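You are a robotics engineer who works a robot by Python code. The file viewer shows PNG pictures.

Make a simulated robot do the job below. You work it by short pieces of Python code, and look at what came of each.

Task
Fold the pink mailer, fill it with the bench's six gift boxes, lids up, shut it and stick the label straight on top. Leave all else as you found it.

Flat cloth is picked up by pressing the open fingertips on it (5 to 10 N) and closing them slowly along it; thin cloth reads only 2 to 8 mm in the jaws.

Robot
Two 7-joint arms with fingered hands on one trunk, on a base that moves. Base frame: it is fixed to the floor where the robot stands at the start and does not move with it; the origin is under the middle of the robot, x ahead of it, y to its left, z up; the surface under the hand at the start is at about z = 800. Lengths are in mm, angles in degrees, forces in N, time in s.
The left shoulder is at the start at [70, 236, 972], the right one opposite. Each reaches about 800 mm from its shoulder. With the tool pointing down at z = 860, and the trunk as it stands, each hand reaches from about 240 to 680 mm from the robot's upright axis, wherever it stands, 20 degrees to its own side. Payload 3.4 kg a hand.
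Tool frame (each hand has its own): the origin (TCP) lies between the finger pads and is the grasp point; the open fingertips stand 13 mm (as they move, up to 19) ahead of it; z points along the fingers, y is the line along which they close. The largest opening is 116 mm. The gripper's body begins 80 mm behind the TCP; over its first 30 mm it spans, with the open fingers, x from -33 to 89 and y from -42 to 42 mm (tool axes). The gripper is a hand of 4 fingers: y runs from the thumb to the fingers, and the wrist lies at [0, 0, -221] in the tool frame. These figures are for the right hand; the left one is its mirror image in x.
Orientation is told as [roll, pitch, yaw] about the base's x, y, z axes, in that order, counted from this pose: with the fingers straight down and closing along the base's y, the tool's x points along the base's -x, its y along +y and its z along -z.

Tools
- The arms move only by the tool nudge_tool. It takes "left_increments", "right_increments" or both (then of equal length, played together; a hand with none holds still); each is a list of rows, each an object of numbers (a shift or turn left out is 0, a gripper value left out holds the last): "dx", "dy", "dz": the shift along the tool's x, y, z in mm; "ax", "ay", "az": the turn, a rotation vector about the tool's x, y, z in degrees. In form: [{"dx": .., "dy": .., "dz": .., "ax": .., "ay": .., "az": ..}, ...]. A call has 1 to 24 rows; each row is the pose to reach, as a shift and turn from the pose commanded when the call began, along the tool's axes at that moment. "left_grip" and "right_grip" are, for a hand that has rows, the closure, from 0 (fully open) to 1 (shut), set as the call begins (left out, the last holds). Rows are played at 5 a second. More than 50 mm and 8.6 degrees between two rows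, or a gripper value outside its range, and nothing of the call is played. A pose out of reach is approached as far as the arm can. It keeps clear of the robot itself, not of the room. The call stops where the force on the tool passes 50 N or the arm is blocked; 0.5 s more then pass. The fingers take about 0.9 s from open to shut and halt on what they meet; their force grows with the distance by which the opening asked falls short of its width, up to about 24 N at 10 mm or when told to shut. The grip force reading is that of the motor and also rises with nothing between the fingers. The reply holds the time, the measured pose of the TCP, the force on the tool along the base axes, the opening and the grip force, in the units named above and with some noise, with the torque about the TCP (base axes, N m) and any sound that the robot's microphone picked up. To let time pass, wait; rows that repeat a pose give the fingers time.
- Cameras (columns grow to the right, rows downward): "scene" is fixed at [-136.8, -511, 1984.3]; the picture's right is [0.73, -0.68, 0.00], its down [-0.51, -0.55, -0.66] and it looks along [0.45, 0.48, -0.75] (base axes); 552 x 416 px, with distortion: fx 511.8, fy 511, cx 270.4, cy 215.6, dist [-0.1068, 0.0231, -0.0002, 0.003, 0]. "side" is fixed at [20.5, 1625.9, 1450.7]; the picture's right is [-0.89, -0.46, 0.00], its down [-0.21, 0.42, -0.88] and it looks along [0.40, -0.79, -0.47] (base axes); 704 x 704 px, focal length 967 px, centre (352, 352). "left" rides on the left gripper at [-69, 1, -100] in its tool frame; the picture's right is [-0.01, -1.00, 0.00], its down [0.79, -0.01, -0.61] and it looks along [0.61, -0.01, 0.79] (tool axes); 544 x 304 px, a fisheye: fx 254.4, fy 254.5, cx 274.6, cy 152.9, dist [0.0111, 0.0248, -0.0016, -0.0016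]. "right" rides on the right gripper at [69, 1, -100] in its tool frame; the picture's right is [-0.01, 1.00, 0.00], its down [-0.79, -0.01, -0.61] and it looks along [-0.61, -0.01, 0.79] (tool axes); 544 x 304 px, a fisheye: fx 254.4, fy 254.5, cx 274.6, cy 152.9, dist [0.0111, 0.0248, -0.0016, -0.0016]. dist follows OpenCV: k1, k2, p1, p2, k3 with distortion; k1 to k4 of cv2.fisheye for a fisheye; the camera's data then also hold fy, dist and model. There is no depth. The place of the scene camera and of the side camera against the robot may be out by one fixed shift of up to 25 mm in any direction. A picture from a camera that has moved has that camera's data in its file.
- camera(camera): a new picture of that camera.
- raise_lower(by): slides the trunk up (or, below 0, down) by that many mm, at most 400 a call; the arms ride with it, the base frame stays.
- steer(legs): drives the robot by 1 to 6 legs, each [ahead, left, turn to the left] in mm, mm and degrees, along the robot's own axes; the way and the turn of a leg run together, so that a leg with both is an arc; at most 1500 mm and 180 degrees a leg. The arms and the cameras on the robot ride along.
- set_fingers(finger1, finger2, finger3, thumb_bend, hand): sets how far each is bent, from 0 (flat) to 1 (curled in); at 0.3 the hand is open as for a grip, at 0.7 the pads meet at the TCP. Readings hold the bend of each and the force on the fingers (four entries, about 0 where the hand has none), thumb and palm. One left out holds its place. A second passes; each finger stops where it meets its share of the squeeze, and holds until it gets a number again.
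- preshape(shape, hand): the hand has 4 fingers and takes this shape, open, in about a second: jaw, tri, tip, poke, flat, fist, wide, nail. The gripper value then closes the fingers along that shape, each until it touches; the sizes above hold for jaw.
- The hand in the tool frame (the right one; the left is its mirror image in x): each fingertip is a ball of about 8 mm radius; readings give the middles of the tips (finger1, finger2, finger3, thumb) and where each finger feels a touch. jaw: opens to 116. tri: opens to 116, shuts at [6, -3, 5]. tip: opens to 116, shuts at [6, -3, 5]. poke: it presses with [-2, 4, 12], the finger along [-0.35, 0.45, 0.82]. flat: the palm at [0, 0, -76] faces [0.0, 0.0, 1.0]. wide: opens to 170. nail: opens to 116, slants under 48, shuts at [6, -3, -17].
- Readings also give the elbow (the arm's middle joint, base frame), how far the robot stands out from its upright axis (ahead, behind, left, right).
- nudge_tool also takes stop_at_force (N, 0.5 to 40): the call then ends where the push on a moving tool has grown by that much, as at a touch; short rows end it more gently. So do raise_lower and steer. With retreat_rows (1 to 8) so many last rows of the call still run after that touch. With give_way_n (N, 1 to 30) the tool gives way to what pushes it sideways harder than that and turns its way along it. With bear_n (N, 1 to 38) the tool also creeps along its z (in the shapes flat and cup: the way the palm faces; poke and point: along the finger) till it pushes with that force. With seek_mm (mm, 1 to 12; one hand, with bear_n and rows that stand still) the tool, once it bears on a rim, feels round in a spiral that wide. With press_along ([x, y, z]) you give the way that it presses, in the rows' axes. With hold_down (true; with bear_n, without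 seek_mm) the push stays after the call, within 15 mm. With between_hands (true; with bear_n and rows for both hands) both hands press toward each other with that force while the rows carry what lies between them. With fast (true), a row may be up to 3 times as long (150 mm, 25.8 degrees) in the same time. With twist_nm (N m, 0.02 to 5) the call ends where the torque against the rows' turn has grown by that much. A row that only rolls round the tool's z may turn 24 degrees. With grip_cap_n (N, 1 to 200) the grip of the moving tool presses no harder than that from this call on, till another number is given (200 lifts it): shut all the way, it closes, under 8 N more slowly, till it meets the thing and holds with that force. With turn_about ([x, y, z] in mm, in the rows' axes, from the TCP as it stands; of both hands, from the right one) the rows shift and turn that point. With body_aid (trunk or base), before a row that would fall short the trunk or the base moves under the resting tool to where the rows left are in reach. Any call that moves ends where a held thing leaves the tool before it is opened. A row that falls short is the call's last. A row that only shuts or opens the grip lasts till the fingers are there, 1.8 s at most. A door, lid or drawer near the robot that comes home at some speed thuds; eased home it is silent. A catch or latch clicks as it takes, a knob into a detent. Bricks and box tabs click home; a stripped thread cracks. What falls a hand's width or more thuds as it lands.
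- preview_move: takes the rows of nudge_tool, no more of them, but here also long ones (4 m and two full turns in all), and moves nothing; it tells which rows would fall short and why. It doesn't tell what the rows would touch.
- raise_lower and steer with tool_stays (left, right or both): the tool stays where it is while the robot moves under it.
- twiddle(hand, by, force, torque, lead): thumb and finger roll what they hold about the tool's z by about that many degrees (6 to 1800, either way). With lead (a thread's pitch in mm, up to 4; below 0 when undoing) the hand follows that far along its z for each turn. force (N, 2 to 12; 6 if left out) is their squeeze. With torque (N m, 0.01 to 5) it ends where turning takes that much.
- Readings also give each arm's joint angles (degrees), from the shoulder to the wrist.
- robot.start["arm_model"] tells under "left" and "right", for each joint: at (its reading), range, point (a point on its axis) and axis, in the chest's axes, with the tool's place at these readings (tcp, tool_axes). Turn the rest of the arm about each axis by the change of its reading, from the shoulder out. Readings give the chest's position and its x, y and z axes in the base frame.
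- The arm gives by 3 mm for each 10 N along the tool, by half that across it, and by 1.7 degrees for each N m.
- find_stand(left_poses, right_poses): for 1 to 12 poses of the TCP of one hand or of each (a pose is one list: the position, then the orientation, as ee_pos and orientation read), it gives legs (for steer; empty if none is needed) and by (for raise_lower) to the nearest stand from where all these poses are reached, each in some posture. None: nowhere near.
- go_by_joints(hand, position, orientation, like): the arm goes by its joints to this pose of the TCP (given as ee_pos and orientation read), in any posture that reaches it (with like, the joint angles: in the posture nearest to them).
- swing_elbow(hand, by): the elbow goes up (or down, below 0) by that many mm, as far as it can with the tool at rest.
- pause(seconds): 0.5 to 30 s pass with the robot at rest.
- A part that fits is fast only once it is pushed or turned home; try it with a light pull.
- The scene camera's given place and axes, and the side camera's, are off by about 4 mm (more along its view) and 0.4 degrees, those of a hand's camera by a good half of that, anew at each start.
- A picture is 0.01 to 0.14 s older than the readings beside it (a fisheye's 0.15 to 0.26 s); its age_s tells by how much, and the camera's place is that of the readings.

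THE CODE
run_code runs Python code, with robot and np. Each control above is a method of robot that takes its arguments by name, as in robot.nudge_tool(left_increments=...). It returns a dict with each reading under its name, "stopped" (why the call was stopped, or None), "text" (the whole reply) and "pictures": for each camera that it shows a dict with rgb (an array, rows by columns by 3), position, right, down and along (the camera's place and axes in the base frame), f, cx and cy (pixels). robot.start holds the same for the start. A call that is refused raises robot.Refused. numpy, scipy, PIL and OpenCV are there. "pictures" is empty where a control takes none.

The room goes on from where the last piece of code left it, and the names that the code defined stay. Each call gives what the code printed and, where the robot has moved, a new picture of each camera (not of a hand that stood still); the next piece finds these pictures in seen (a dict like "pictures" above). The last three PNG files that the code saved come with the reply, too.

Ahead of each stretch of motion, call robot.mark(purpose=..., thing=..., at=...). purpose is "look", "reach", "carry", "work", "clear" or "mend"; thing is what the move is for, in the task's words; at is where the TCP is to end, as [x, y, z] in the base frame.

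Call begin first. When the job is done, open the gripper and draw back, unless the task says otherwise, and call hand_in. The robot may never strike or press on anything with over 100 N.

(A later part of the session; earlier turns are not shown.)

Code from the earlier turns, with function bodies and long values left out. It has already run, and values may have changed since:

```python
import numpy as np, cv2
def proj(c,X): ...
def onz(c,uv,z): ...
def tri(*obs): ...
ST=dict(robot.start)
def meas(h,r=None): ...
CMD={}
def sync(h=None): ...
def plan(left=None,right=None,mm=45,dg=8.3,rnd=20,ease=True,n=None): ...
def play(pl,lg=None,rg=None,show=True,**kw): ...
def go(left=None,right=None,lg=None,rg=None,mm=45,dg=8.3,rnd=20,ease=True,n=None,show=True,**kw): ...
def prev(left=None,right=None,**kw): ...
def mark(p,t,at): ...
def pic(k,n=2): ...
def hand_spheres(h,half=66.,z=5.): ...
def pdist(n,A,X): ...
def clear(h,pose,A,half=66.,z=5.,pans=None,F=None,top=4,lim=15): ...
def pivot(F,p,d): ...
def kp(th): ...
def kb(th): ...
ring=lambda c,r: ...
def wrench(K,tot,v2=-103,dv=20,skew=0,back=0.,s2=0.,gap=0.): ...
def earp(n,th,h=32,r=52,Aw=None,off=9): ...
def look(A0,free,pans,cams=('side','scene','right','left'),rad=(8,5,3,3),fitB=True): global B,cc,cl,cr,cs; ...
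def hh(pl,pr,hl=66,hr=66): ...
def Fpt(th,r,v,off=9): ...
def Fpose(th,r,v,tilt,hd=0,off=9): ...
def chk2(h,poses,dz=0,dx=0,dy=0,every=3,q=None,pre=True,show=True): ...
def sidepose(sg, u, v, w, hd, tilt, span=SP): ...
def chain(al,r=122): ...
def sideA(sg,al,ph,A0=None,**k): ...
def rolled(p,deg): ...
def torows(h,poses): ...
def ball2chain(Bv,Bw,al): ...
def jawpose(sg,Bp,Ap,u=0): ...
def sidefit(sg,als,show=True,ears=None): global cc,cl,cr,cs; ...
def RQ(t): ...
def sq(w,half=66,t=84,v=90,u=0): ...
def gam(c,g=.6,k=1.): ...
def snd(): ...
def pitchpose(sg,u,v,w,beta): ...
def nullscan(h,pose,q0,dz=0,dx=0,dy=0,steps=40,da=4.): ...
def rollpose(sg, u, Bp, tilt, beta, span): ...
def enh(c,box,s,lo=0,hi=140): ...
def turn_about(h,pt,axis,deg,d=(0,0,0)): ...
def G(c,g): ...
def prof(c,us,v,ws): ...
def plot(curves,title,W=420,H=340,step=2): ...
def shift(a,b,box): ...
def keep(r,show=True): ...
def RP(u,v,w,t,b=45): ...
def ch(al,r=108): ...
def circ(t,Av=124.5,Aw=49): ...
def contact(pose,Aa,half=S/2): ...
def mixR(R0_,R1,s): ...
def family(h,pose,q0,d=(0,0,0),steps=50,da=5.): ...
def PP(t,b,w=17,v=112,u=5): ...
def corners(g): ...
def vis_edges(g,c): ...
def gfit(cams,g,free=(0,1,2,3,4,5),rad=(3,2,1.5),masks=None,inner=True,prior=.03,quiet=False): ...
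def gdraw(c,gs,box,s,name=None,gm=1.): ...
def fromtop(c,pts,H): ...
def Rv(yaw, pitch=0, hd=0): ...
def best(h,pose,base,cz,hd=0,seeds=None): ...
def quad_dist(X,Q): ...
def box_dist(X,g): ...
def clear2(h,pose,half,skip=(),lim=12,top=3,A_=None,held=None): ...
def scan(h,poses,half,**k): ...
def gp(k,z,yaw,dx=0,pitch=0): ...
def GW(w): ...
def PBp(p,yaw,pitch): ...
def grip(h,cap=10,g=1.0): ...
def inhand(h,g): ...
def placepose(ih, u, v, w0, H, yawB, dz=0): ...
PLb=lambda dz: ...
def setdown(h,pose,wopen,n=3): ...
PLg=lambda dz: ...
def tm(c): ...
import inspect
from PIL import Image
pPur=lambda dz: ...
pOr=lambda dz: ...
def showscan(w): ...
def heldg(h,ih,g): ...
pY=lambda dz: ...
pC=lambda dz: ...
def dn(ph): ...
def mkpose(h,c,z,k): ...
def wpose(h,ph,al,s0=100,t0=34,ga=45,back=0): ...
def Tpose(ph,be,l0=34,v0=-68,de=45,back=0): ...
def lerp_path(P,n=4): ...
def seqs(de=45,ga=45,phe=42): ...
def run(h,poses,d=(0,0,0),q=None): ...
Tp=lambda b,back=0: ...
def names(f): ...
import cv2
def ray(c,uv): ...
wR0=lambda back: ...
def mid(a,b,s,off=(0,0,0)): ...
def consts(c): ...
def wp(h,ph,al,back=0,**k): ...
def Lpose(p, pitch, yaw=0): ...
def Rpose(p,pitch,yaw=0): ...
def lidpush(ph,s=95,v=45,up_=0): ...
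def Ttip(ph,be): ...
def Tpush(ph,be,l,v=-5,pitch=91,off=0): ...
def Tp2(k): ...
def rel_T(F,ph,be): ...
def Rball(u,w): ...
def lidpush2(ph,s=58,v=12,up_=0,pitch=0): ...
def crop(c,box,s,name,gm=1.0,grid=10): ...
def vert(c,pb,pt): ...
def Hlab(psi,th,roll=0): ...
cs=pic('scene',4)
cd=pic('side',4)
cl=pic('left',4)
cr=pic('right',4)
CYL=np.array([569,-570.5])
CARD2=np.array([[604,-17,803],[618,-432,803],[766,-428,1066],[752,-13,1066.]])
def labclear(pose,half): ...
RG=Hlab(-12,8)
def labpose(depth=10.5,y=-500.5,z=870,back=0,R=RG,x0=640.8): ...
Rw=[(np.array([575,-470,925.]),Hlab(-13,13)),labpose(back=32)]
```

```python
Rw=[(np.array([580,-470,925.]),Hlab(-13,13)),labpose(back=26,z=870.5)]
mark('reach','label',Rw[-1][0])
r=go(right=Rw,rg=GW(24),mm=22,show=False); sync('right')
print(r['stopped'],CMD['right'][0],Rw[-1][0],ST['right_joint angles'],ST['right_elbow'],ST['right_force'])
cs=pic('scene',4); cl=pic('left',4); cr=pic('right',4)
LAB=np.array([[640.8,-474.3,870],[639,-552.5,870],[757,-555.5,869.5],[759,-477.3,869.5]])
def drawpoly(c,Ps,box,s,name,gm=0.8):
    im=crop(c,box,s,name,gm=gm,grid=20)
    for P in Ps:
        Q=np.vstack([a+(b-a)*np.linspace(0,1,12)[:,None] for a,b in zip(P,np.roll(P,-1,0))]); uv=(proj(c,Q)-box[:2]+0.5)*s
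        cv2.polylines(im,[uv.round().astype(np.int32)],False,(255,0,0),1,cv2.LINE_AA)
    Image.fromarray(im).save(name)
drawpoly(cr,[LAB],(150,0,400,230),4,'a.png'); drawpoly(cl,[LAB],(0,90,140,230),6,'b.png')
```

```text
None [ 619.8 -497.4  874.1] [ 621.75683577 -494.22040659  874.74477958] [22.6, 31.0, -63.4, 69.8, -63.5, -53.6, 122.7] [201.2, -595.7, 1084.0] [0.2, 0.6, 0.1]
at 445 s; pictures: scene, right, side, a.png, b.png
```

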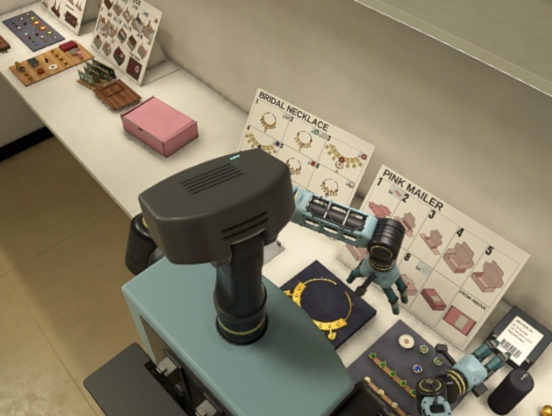

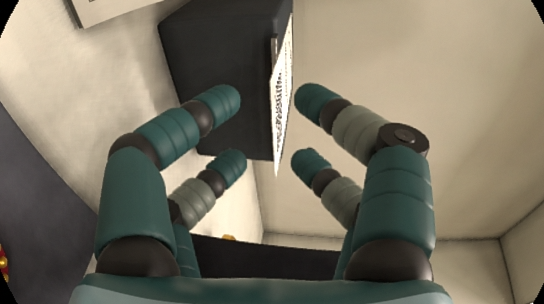

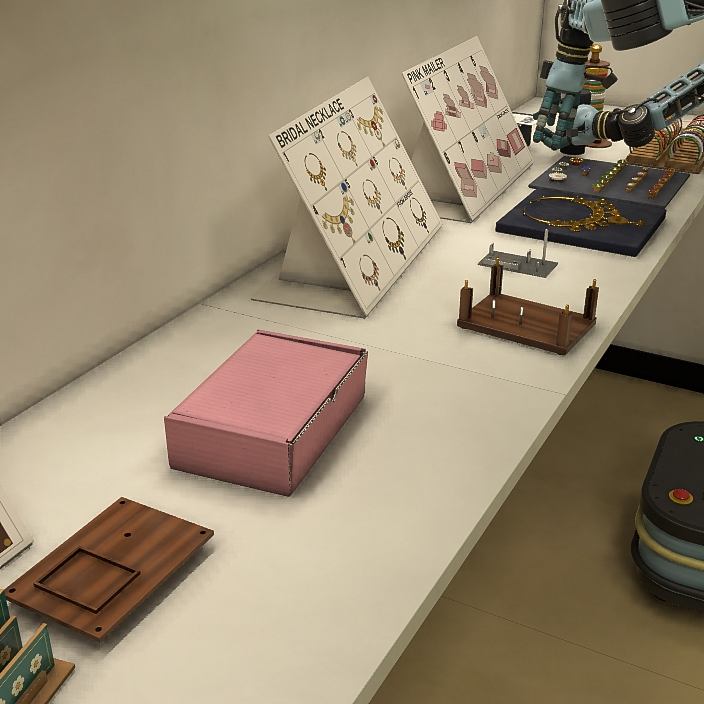

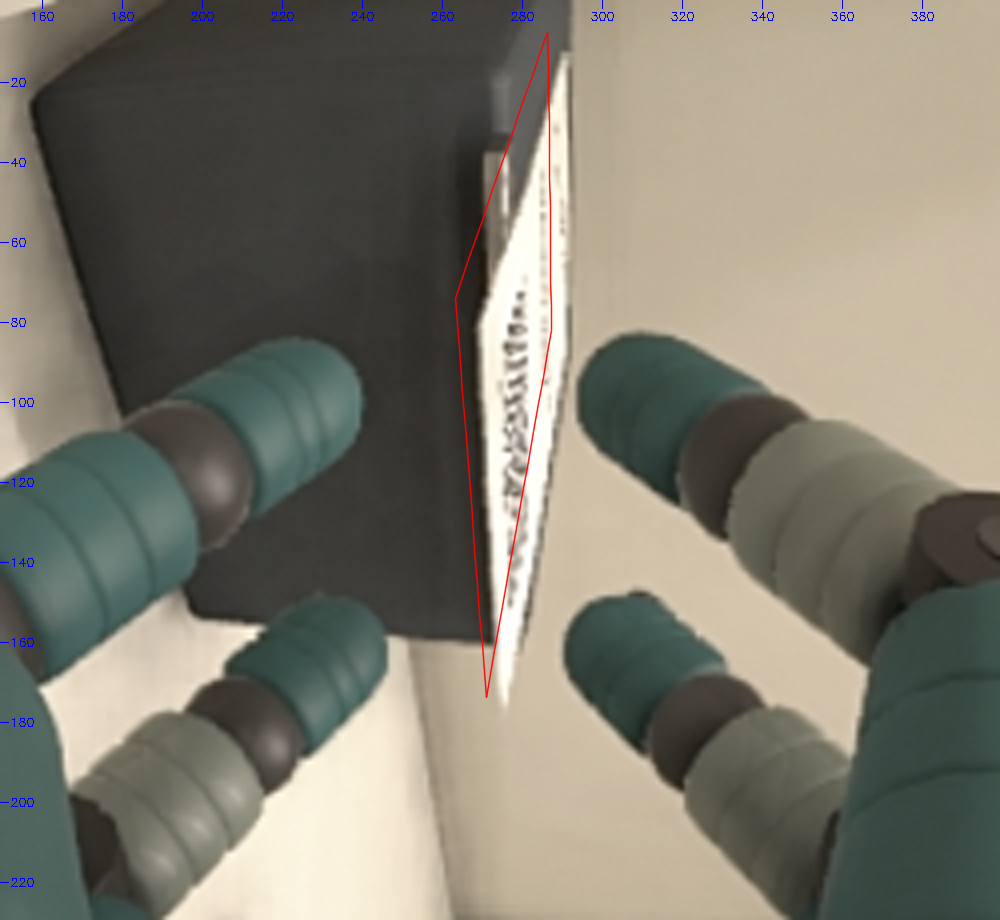

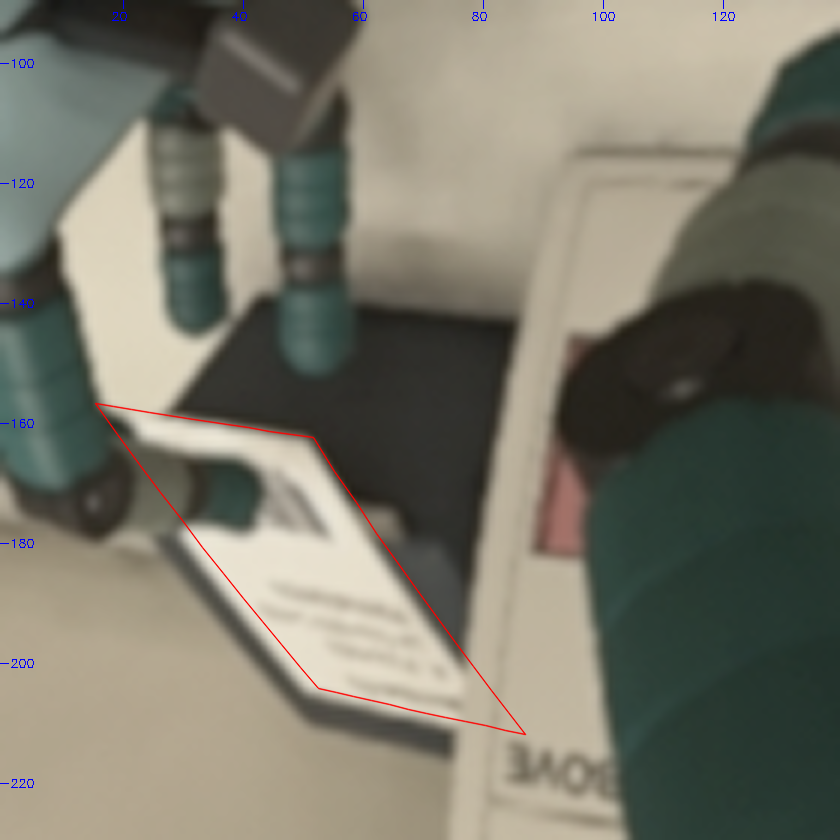

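```python
print(tri((cr,(268.6,79.5)),(cl,(51.3,162.5))),tri((cr,(268.6,79.5)),(cs,(491.2,343.6))))
print(tri((cr,(275.6,177)),(cl,(16,158.3))),tri((cr,(275.6,177)),(cs,(519.2,365.5))))
print(tri((cr,(291.5,12)),(cs,(516.7,315.1))), 'bar',tri((cr,(270.5,38)),(cs,(492.5,334.8))), 'blk',onz(cr,(157.5,25),800),onz(cr,(197,152),800))
P,R=meas('right')
for t in ST['right_fingertips']: print(t,proj(cr,P+R@np.array(t)).round(1), proj(cl,P+R@np.array(t)).round(1))
```

```text
(array([ 640.06653052, -475.51038475,  871.51593211]), [1.606421082994879, 1.6064210829950605]) (array([ 641.30320957, -476.12678175,  873.03699477]), [1.4545570429230976, 1.4545570429231824])
(array([ 636.74124773, -548.76501181,  873.48486736]), [2.271120974683824, 2.2711209746836336]) (array([ 638.80470179, -553.62698776,  874.01568858]), [1.3361785005095803, 1.336178500509626])
(array([ 757.01847528, -479.6519825 ,  874.44637055]), [1.0834611819844104, 1.0834611819841273]) bar (array([ 666.57578712, -465.45598995,  870.51388817]), [1.1958037985667302, 1.1958037985667302]) blk [ 671.24546284 -456.21154144  800.        ] [ 666.48691484 -569.19096844  800.        ]
[18.9, 20.7, 4.6] [312.5  99.2] [ 35.3 171. ]
[-19.0, 18.8, 4.9] [303.7 162.9] [ 15.2 162.7]
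[-18.8, -19.8, 5.5] [232.7 162.4] [ 30.  139.2]
[18.1, -19.9, 4.1] [223.9 102.2] [ 49.5 144.4]
at 445 s; pictures: none, as the robot has not moved
```

```python
tg=labpose(depth=11.3,y=-502.5,z=872.2,x0=640.3)
print(labclear(tg,20))
mark('reach','label',tg[0])
r=go(right=[tg],n=3,show=False); sync('right'); print((tg[1].T@(CMD['right'][0]-tg[0])).round(1),ST['right_force'],ST['right_finger forces'])
mark('work','pinch the label',tg[0])
e=np.linalg.norm(CMD['right'][0]-tg[0])
r=play({'right':[tg if e>1.2 else CMD['right']]},rg=1,show=False,grip_cap_n=10)
print(ST['right_gripper_width'],ST['right_finger forces'],ST['right_fingertips'],ST['right_force'],ST['right_torque'],meas('right')[0])
cs=pic('scene',4); cl=pic('left',4); cr=pic('right',4)
crop(cr,(150,0,400,260),4,'a.png',grid=20); crop(cl,(0,90,140,230),6,'b.png',grid=20); crop(cs,(460,295,552,400),9,'c.png')
```

```text
{'cyl': (13.4, 'bbox'), 'pin': (37.9, 'bbox'), 'bench': (16.6, 'f3_7'), 'block': (10.7, 'th_0'), 'bar': (7.1, 'th_0'), 'card': (32.1, 'th_7')}
[2.6 2.2 1.3] [-0.7, -0.3, -0.5] [0.0, 0.0, 0.1, 0.1, 0.0, 0.1]
9.2 [0.8, 0.2, 0.0, 0.0, 0.0, 0.0] [[19.1, 11.3, 4.7], [-19.9, 11.6, 4.2], [-18.6, -11.0, 5.0], [17.8, -14.7, 4.2]] [-0.3, 0.2, 0.9] [0.03, 0.0, 0.0] [ 646.  -501.3  871.1]
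at 447 s; pictures: scene, right, side, a.png, b.png, c.png
```

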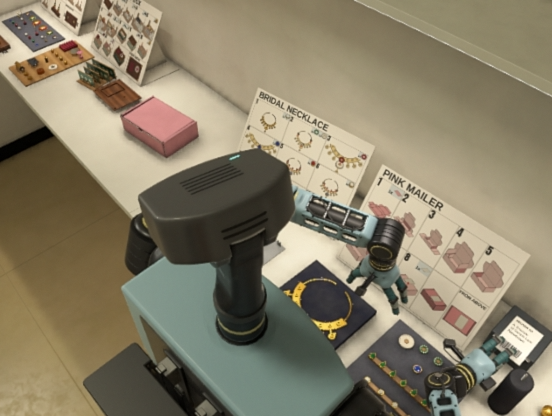

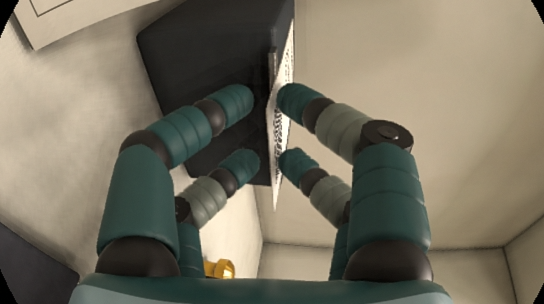

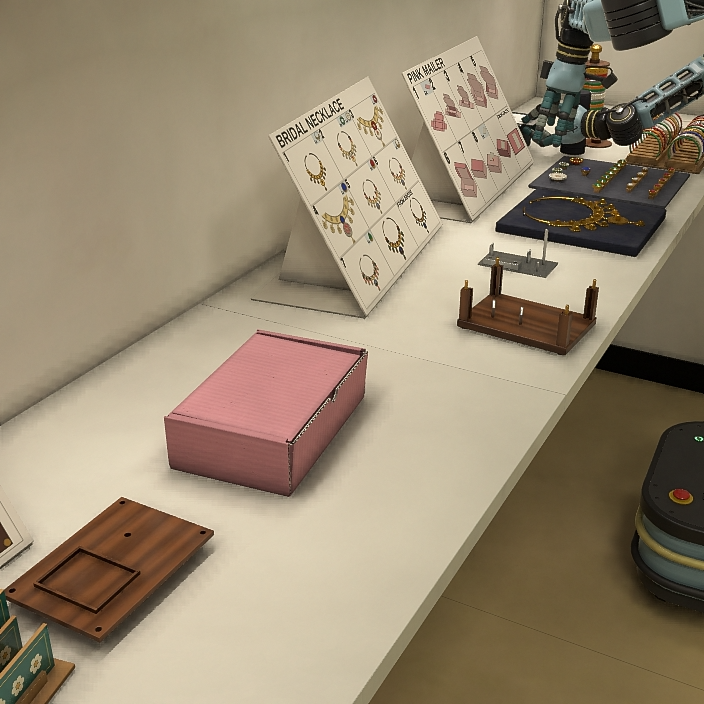

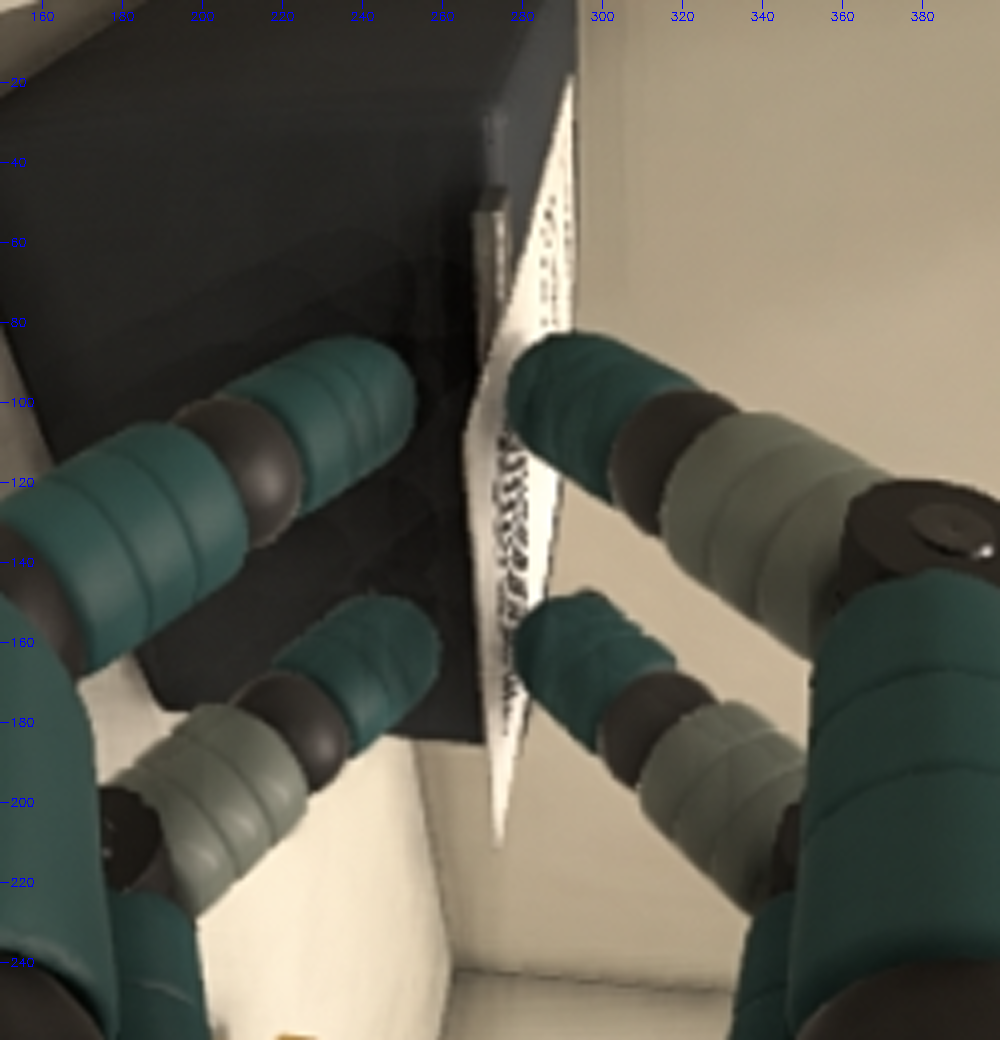

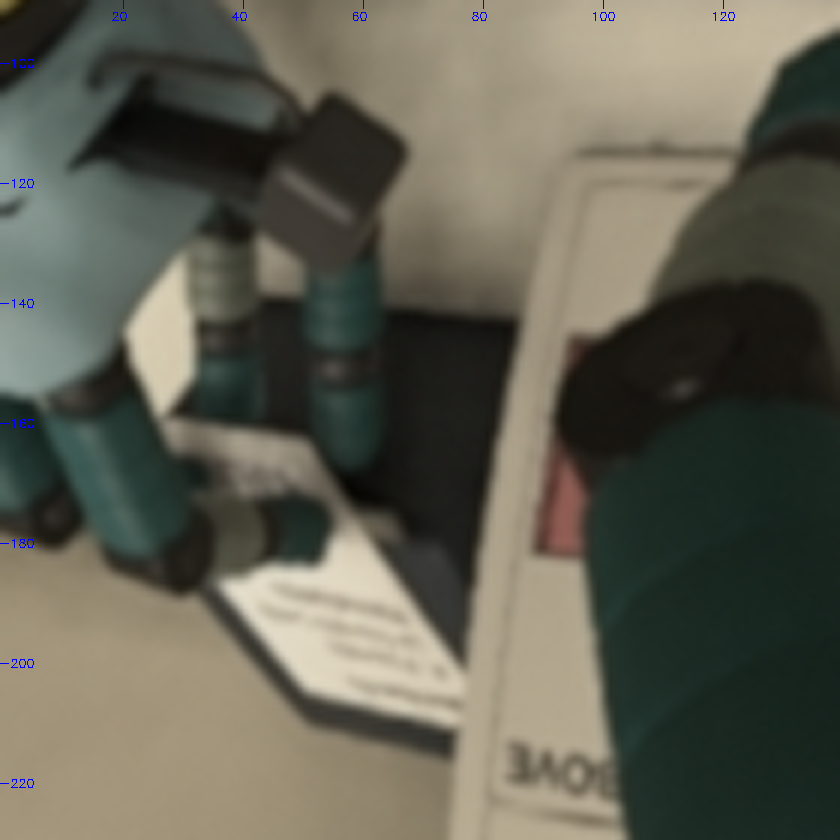

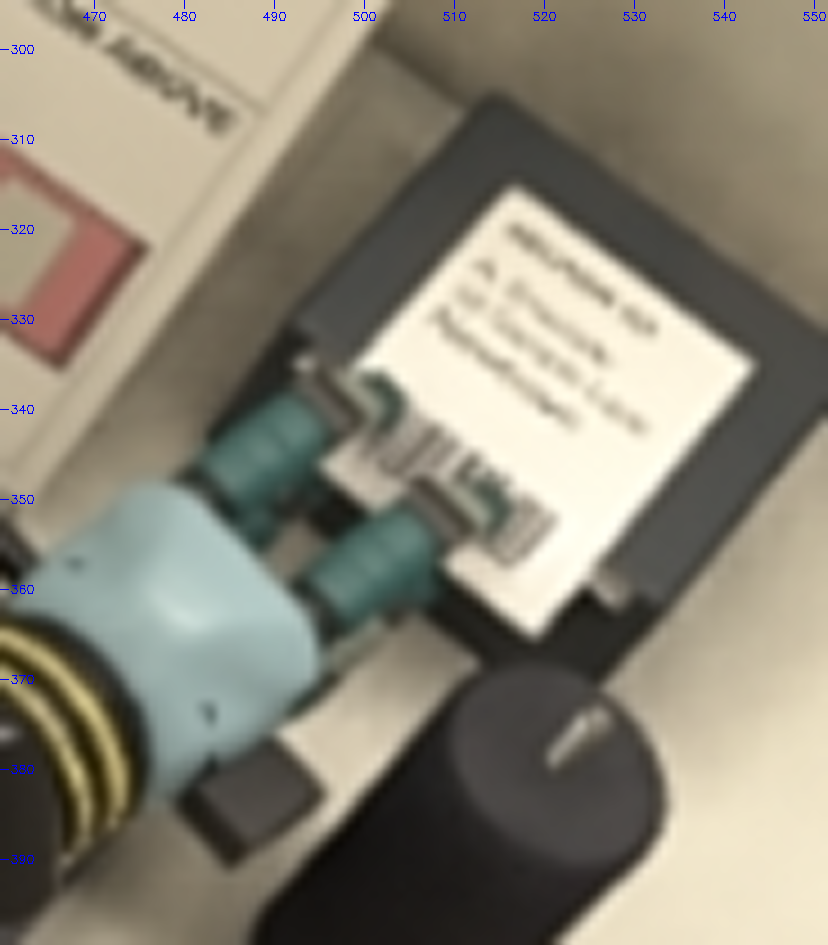

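```python
r=play({'right':[CMD['right']]},rg=1,show=False,grip_cap_n=10)
print(ST['right_gripper_width'],ST['right_finger forces'],ST['right_fingertips'],ST['right_force'],ST['right_torque'],meas('right')[0],snd())
cs=pic('scene',4); cr=pic('right',4)
crop(cr,(150,0,400,260),4,'a.png',grid=20); crop(cs,(460,295,552,400),9,'c.png')
```

```text
sounds: []
1.2 [7.2, 7.3, 6.7, 0.0, 3.7, 0.0] [[19.2, 7.8, 4.0], [-19.7, 8.2, 3.1], [-18.8, -3.7, 4.3], [18.0, -4.0, 2.7]] [2.2, -0.4, 4.1] [0.01, -0.04, 0.01] [ 647.3 -501.6  872.9] None
at 448 s; pictures: scene, right, side, a.png, c.png
```

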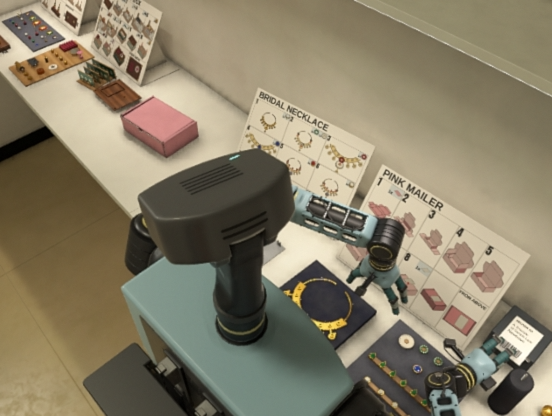

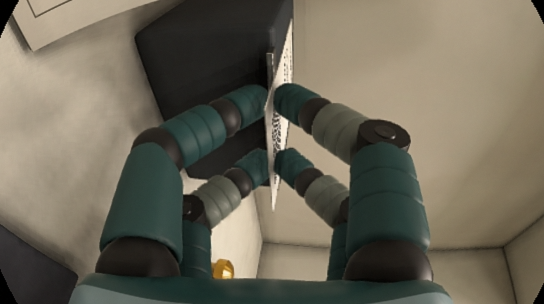

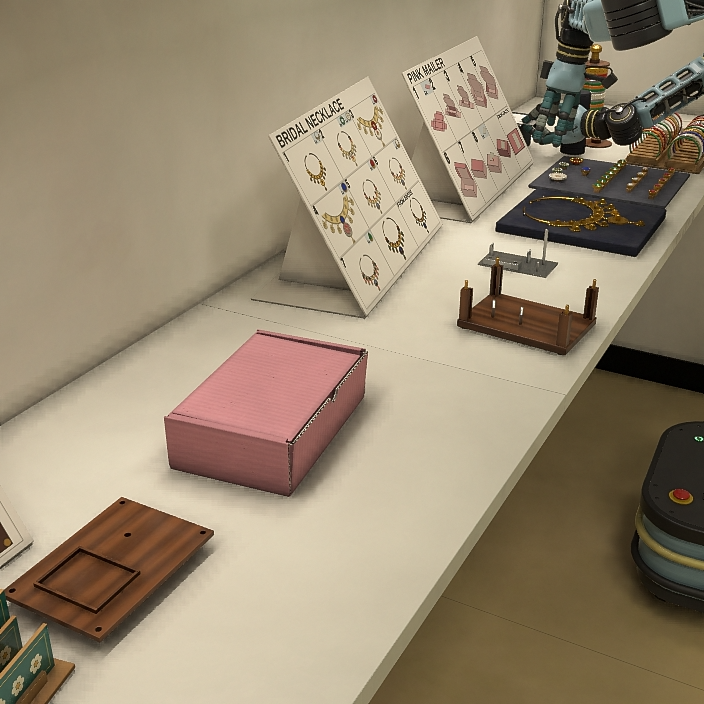

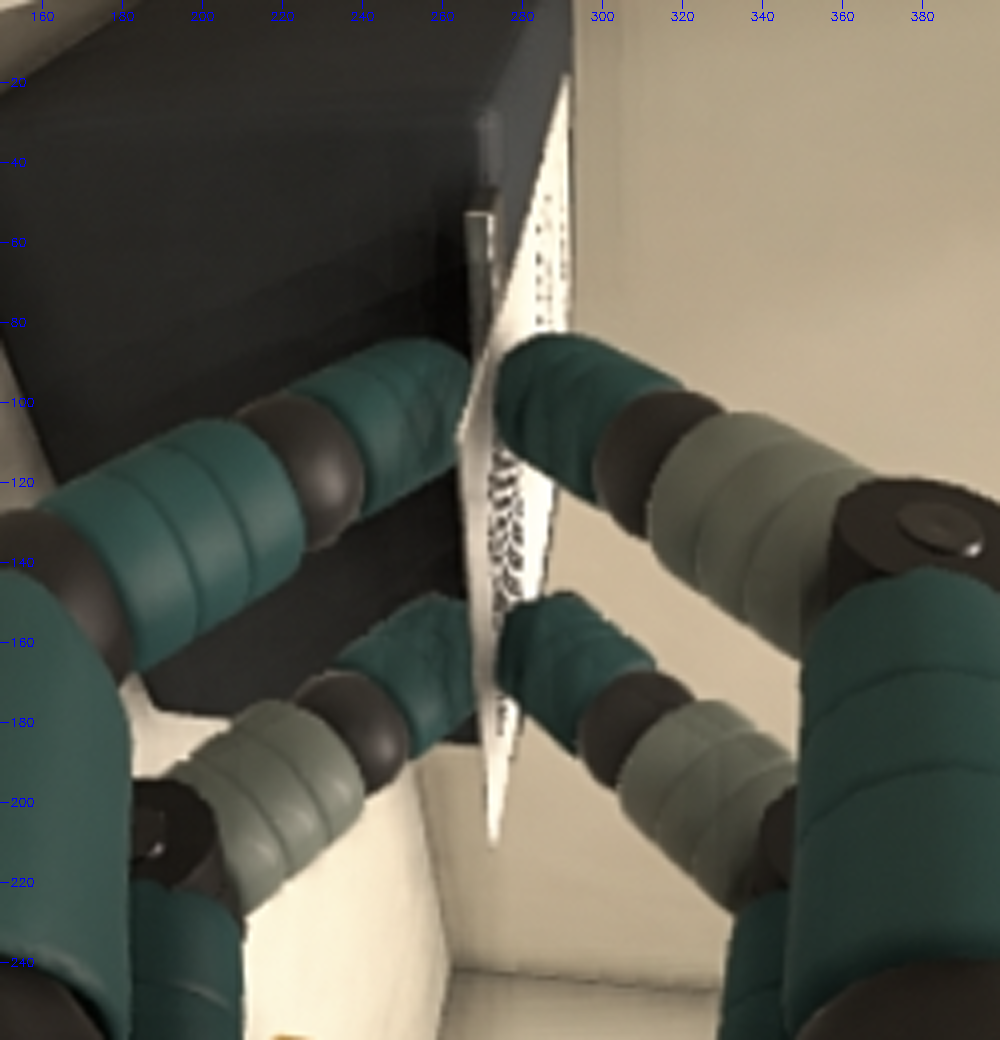

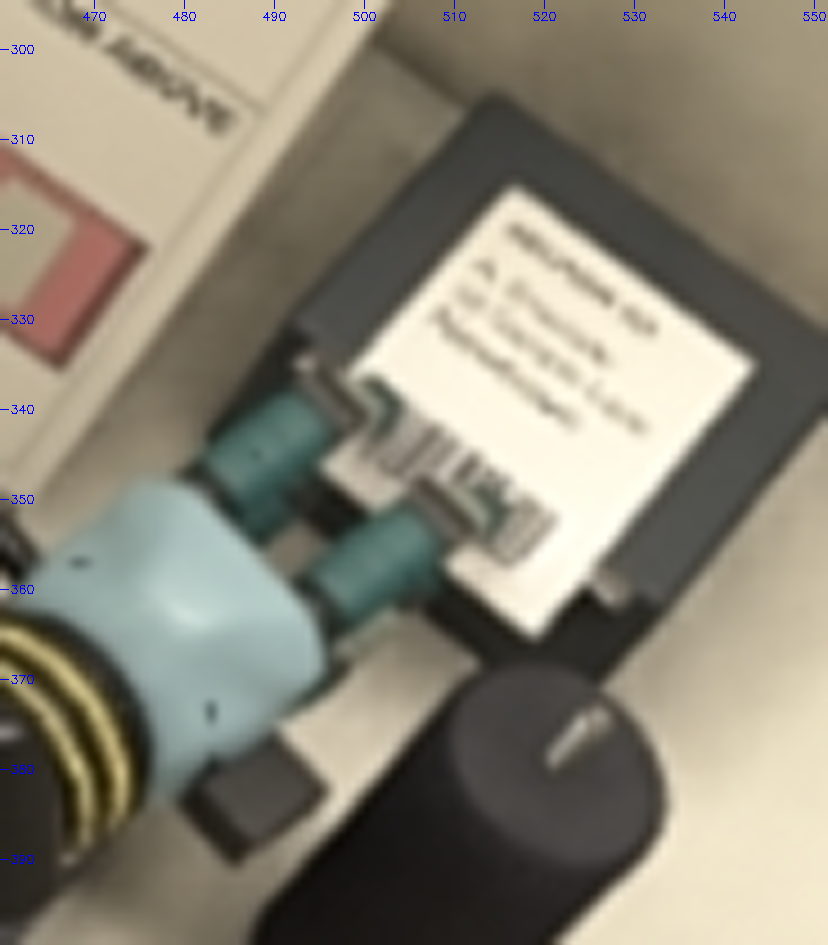

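```python
P0,R0r=CMD['right']; Pm,Rm=meas('right'); GRIP0=(Pm.copy(),Rm.copy())
dl=[(-1.5,0,2),(-4,0.1,3.5),(-8,0.2,5),(-13,0.4,7),(-18,1.5,11),(-22,3,17)]
pl={'right':[(P0+np.array(d),R0r) for d in dl]}
mark('work','peel the label off the dispenser',pl['right'][-1][0])
r=play(pl,show=False,stop_at_force=11)
print(r['stopped'],ST['right_gripper_width'],ST['right_finger forces'],ST['right_fingertips'],ST['right_force'],ST['right_torque'],meas('right')[0],snd())
cs=pic('scene',4); cr=pic('right',4); cl=pic('left',4)
crop(cr,(150,0,400,260),4,'a.png',grid=20); crop(cl,(0,90,140,230),6,'b.png',grid=20); crop(cs,(460,295,552,400),9,'c.png')
```

```text
sounds: []
None 0.3 [7.2, 8.5, 8.6, 0.0, 6.7, 0.0] [[19.2, 6.5, 3.5], [-19.7, 8.2, 3.1], [-19.3, -3.0, 4.9], [17.9, -5.1, 2.8]] [0.2, -0.3, -1.0] [0.0, -0.03, 0.0] [ 625.7 -498.4  889.3] None
at 450 s; pictures: scene, right, side, a.png, b.png, c.png
```

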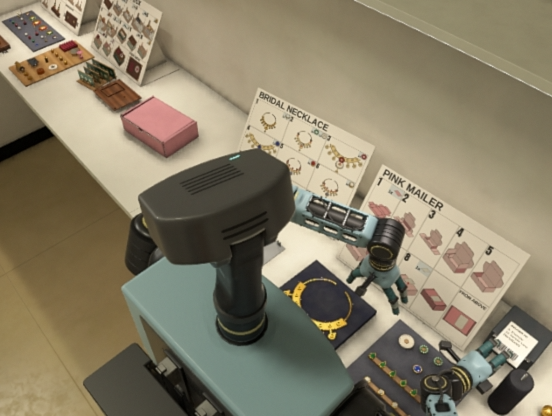

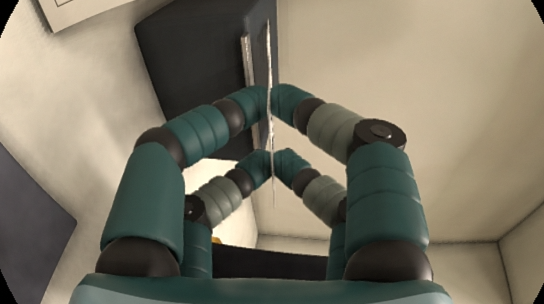

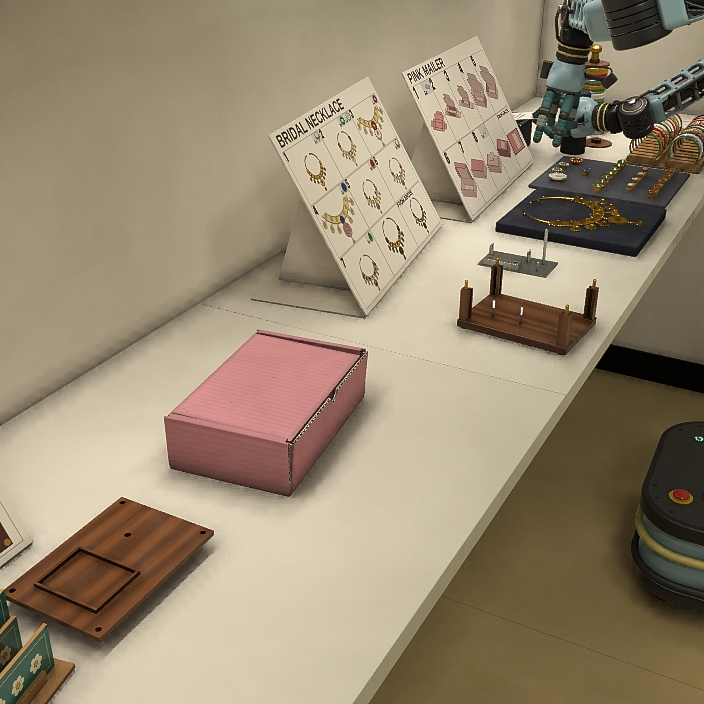

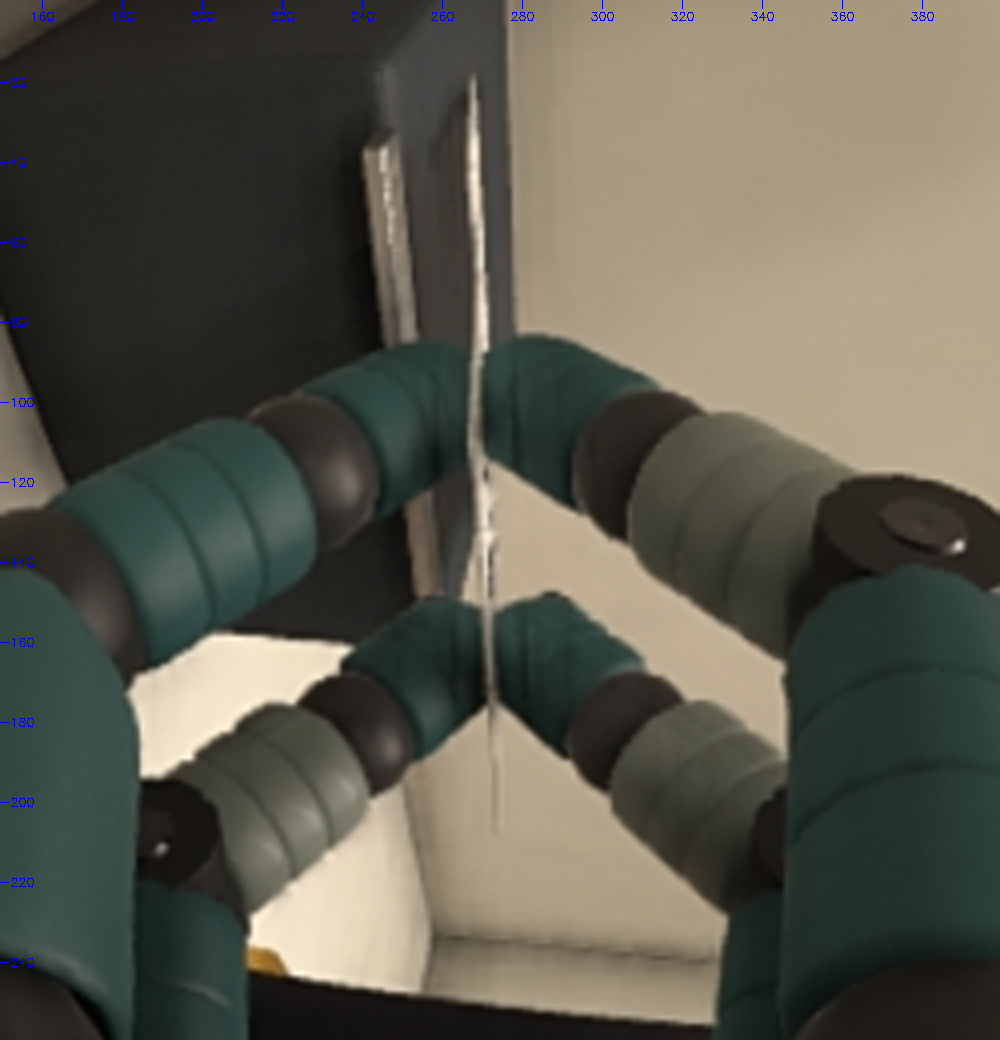

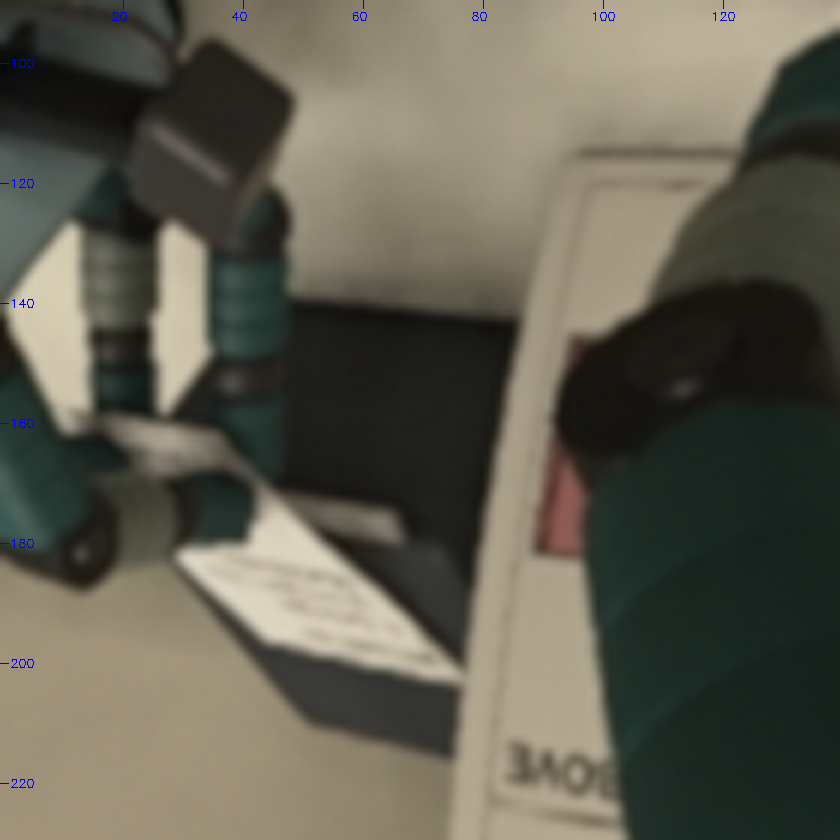

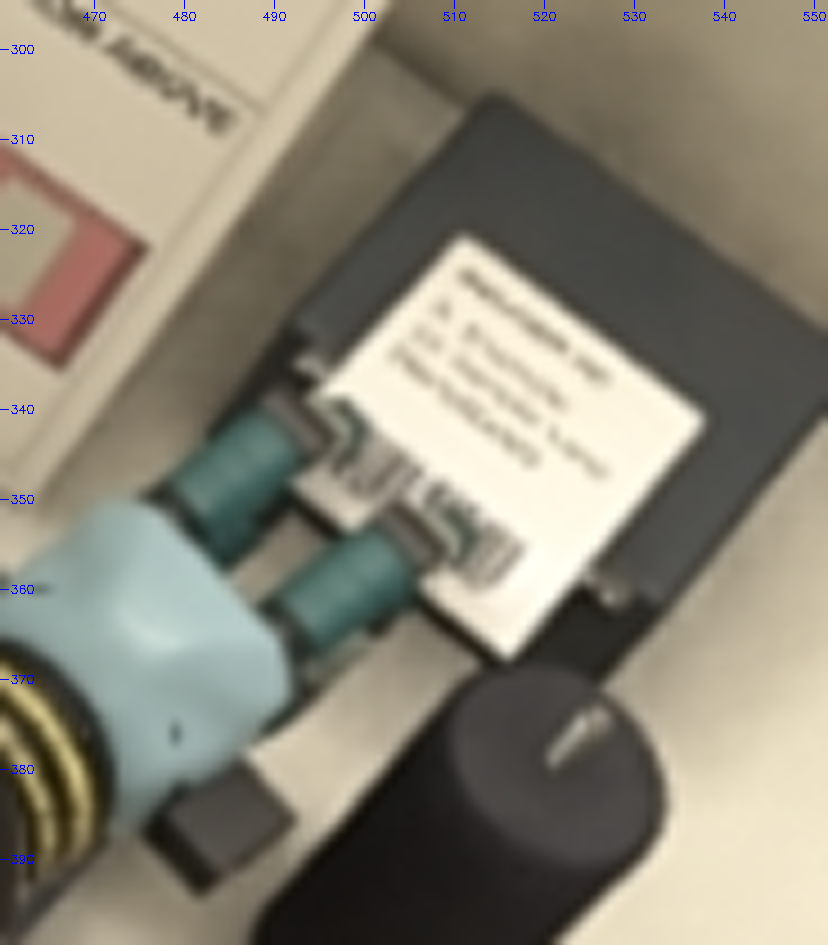

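```python
sync()
LT=np.array([[25.0,1.5,-11.5],[-52,1.5,2.7],[-30.5,1.5,118.7],[46.5,1.5,104.5]])
Pm,Rm=meas('right'); print((LT@Rm.T+Pm).round(1)); print(((LAB-GRIP0[0])@GRIP0[1]).round(1))
RT_=Hlab(-5,12)
Rw=[(np.array([622,-494,985.]),Rm),(np.array([530,-480,1000.]),Hlab(-10,9)),(np.array([425,-225,990.]),RT_)]
Lw=[(np.array([555,-42,985.]),Lpose([0,0,0],0)[1])]
pl=plan(left=Lw,right=Rw,mm=30)
w={}
for P,R in pl['right']:
    for k,v in labclear((P,R),8).items(): w[k]=min(w.get(k,999),v[0])
    X=np.vstack([a+(b-a)*np.linspace(0,1,6)[:,None] for a,b in zip(LT,np.roll(LT,-1,0))])@R.T+P
    w['lab-card']=min(w.get('lab-card',999),quad_dist(X,CARD2).min().round(1))
    w['lab-pin']=min(w.get('lab-pin',999),np.hypot(np.maximum(np.hypot(*(X[:,:2]-CYL).T)-np.where(X[:,2]<940,28,3),0),np.maximum(X[:,2]-963,0)).min().round(1))
print(w,len(pl['right']))
pr=robot.preview_move(left_increments=torows('left',pl['left']),right_increments=torows('right',pl['right']))['text']; print(pr[:200])
if min(w.values())>10 and 'every row' in pr:
    mark('carry','label',Rw[-1][0])
    r=play(pl,lg=GW(34),show=False); sync(); print(r['stopped'],ST['right_gripper_width'],ST['right_finger forces'],CMD['right'][0],CMD['left'][0],ST['right_elbow'],ST['left_elbow'])
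    cr=pic('right'); cl=pic('left'); cs=pic('scene',3)
    Image.fromarray(np.vstack([cr['rgb'],cl['rgb']])).resize((1088,1216),Image.LANCZOS).save('h.png')
```

```text
[[ 619.8 -471.7  892.4]
 [ 618.1 -549.9  890.4]
 [ 734.8 -551.9  873.6]
 [ 736.6 -473.7  875.7]]
[[ 25.4  -4.6 -11.3]
 [-51.5  -2.4   2.5]
 [-30.8  13.6 117.6]
 [ 46.3  11.4 104. ]]
{'cyl': 25.5, 'pin': 50.0, 'bench': 42.9, 'block': 40.0, 'bar': 33.7, 'card': 48.4, 'lab-card': np.float64(35.7), 'lab-pin': np.float64(24.5)} 17
every row is in reach
left fingertips at the last pose, as now bent (base frame): [[542.0, -110.0, 981.0], [580.0, -106.0, 981.0], [567.0, 25.0, 981.0], [529.0, 22.0, 982.0]]
right fingertips at the l
None 1.5 [7.4, 8.6, 7.8, 0.0, 6.7, 0.1] [ 425.3 -226.4  989.7] [553.9 -42.7 986.7] [144.5, -507.2, 1037.2] [306.2, 137.1, 1231.5]
at 454 s; pictures: scene, right, left, side, h.png
```

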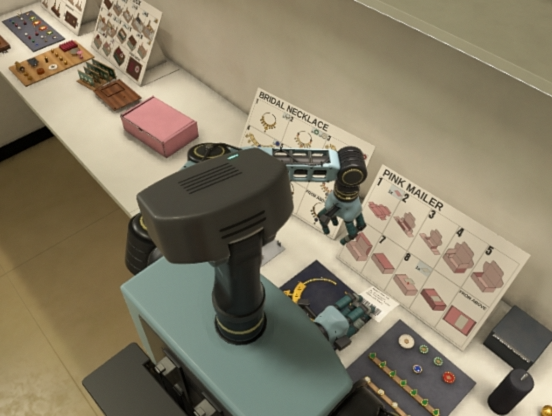

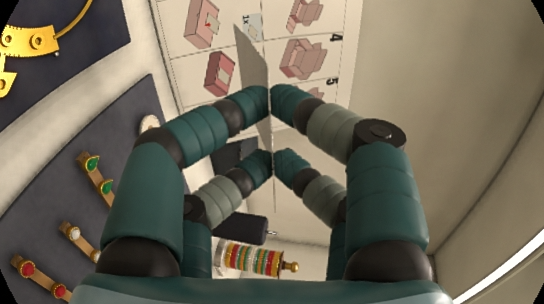

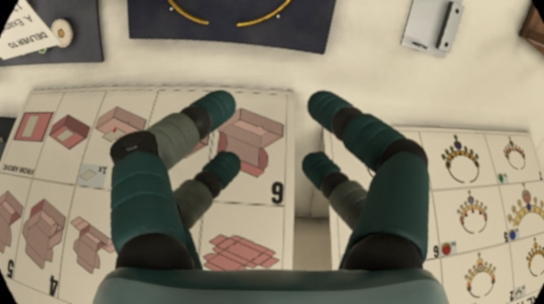

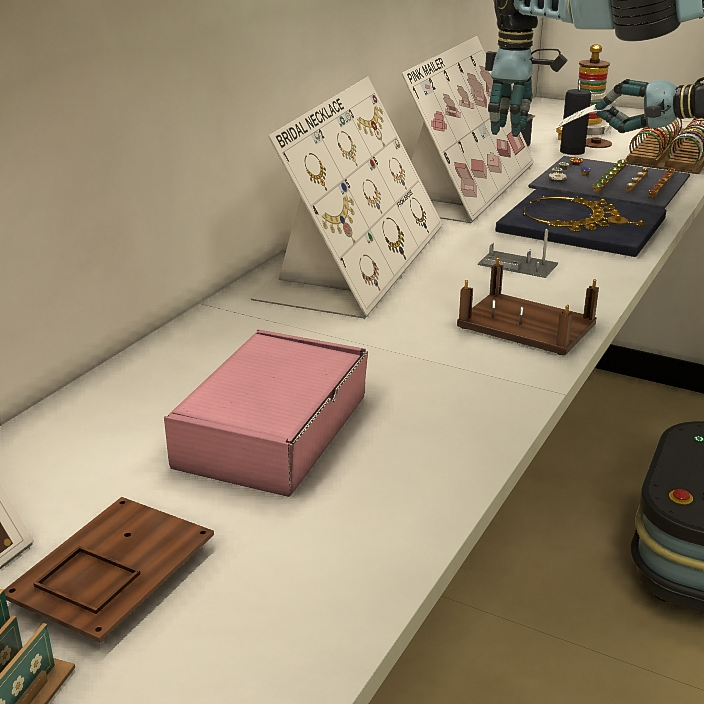

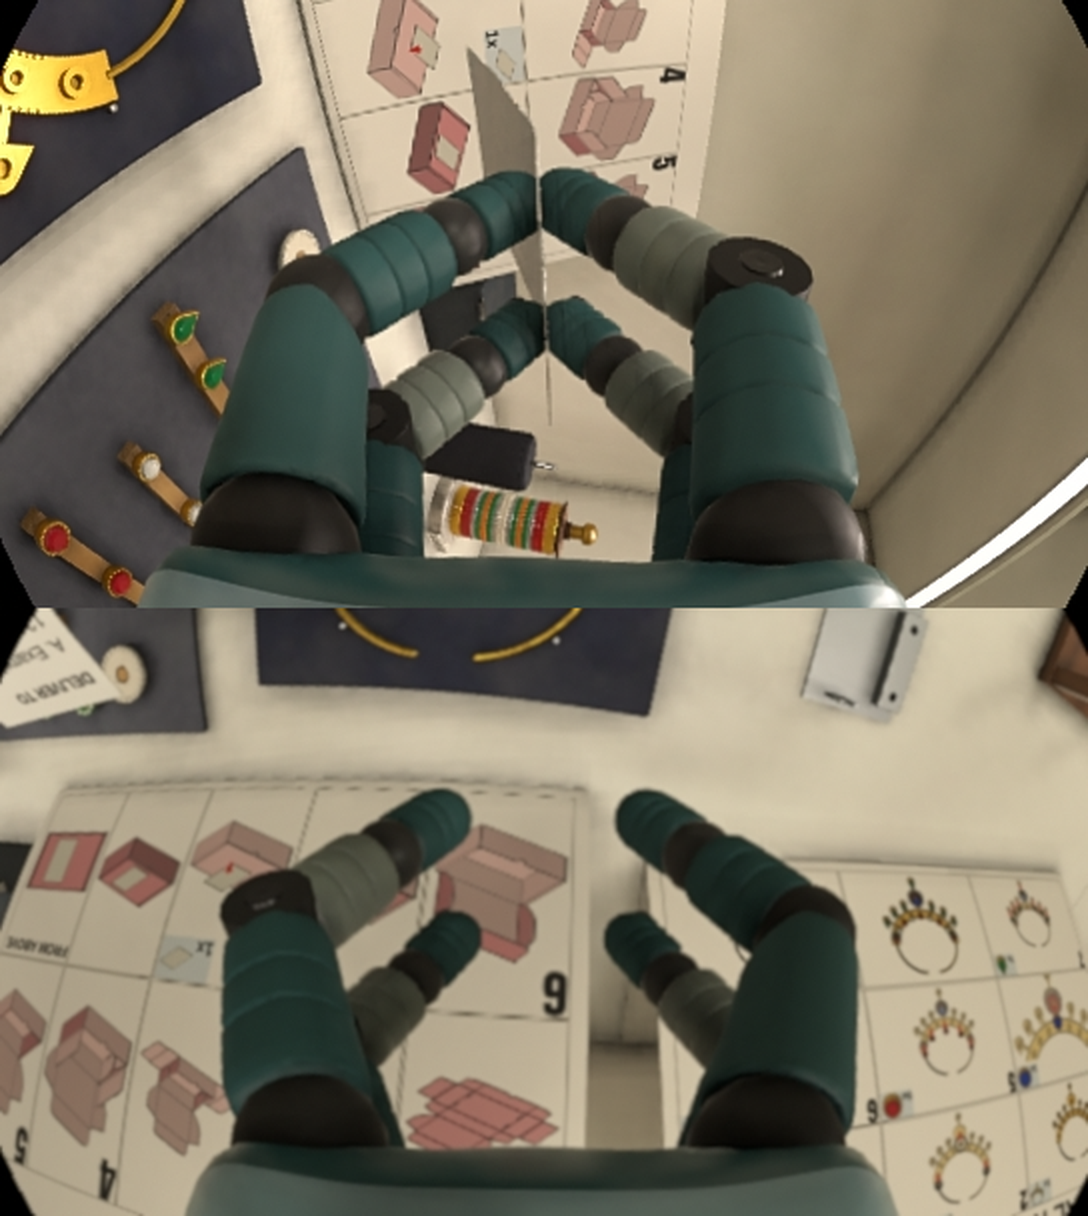

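```python
cl=pic('left',6); cs=pic('scene',8)
o=CARD2[0]; ex=(CARD2[1]-o); ex/=np.linalg.norm(ex); ey=CARD2[3]-o; ey-=ex*(ey@ex); ey/=np.linalg.norm(ey)
gx,gy=np.meshgrid(np.arange(150,420,0.25),np.arange(130,0,-0.25)); X=o+gx[...,None]*ex+gy[...,None]*ey
ims=[]
for c in (cl,cs):
    uv=proj(c,X).astype(np.float32); ims.append(cv2.remap(c['rgb'],uv[...,0],uv[...,1],cv2.INTER_CUBIC))
Image.fromarray(np.vstack(ims)).save('a.png')
mark('carry','label',CMD['right'][0]+[45,922,0])
r=keep(robot.steer(legs=[[60,921,0]])); sync()
print(r['stopped'],ST['robot x, y, heading'],CMD['right'][0],CMD['left'][0],ST['right_gripper_width'],ST['right_finger forces'])
cs=pic('scene',4); cd=pic('side',4); cl=pic('left',4); cr=pic('right',4)
Image.fromarray(np.vstack([cr['rgb'],cl['rgb']])).resize((1088,1216),Image.LANCZOS).save('h.png')
```

```text
t=459.7 stop=None
  l pos [607.6, 862.3, 985.0] ori [0.0, -0.1, -175.0] F [0.6, 0.6, 0.8] w 34.5 gf 0.1
  r pos [476.7, 680.7, 990.1] ori [78.5, 0.1, -96.2] F [0.4, -0.1, 0.7] w 1.5 gf 10.2
None [66.8, 669.8, 0.2] [476.7 680.7 990.1] [607.6 862.3 985. ] 1.5 [7.2, 8.6, 8.1, 0.1, 6.9, 0.0]
at 460 s; pictures: scene, right, left, side, a.png, h.png
```

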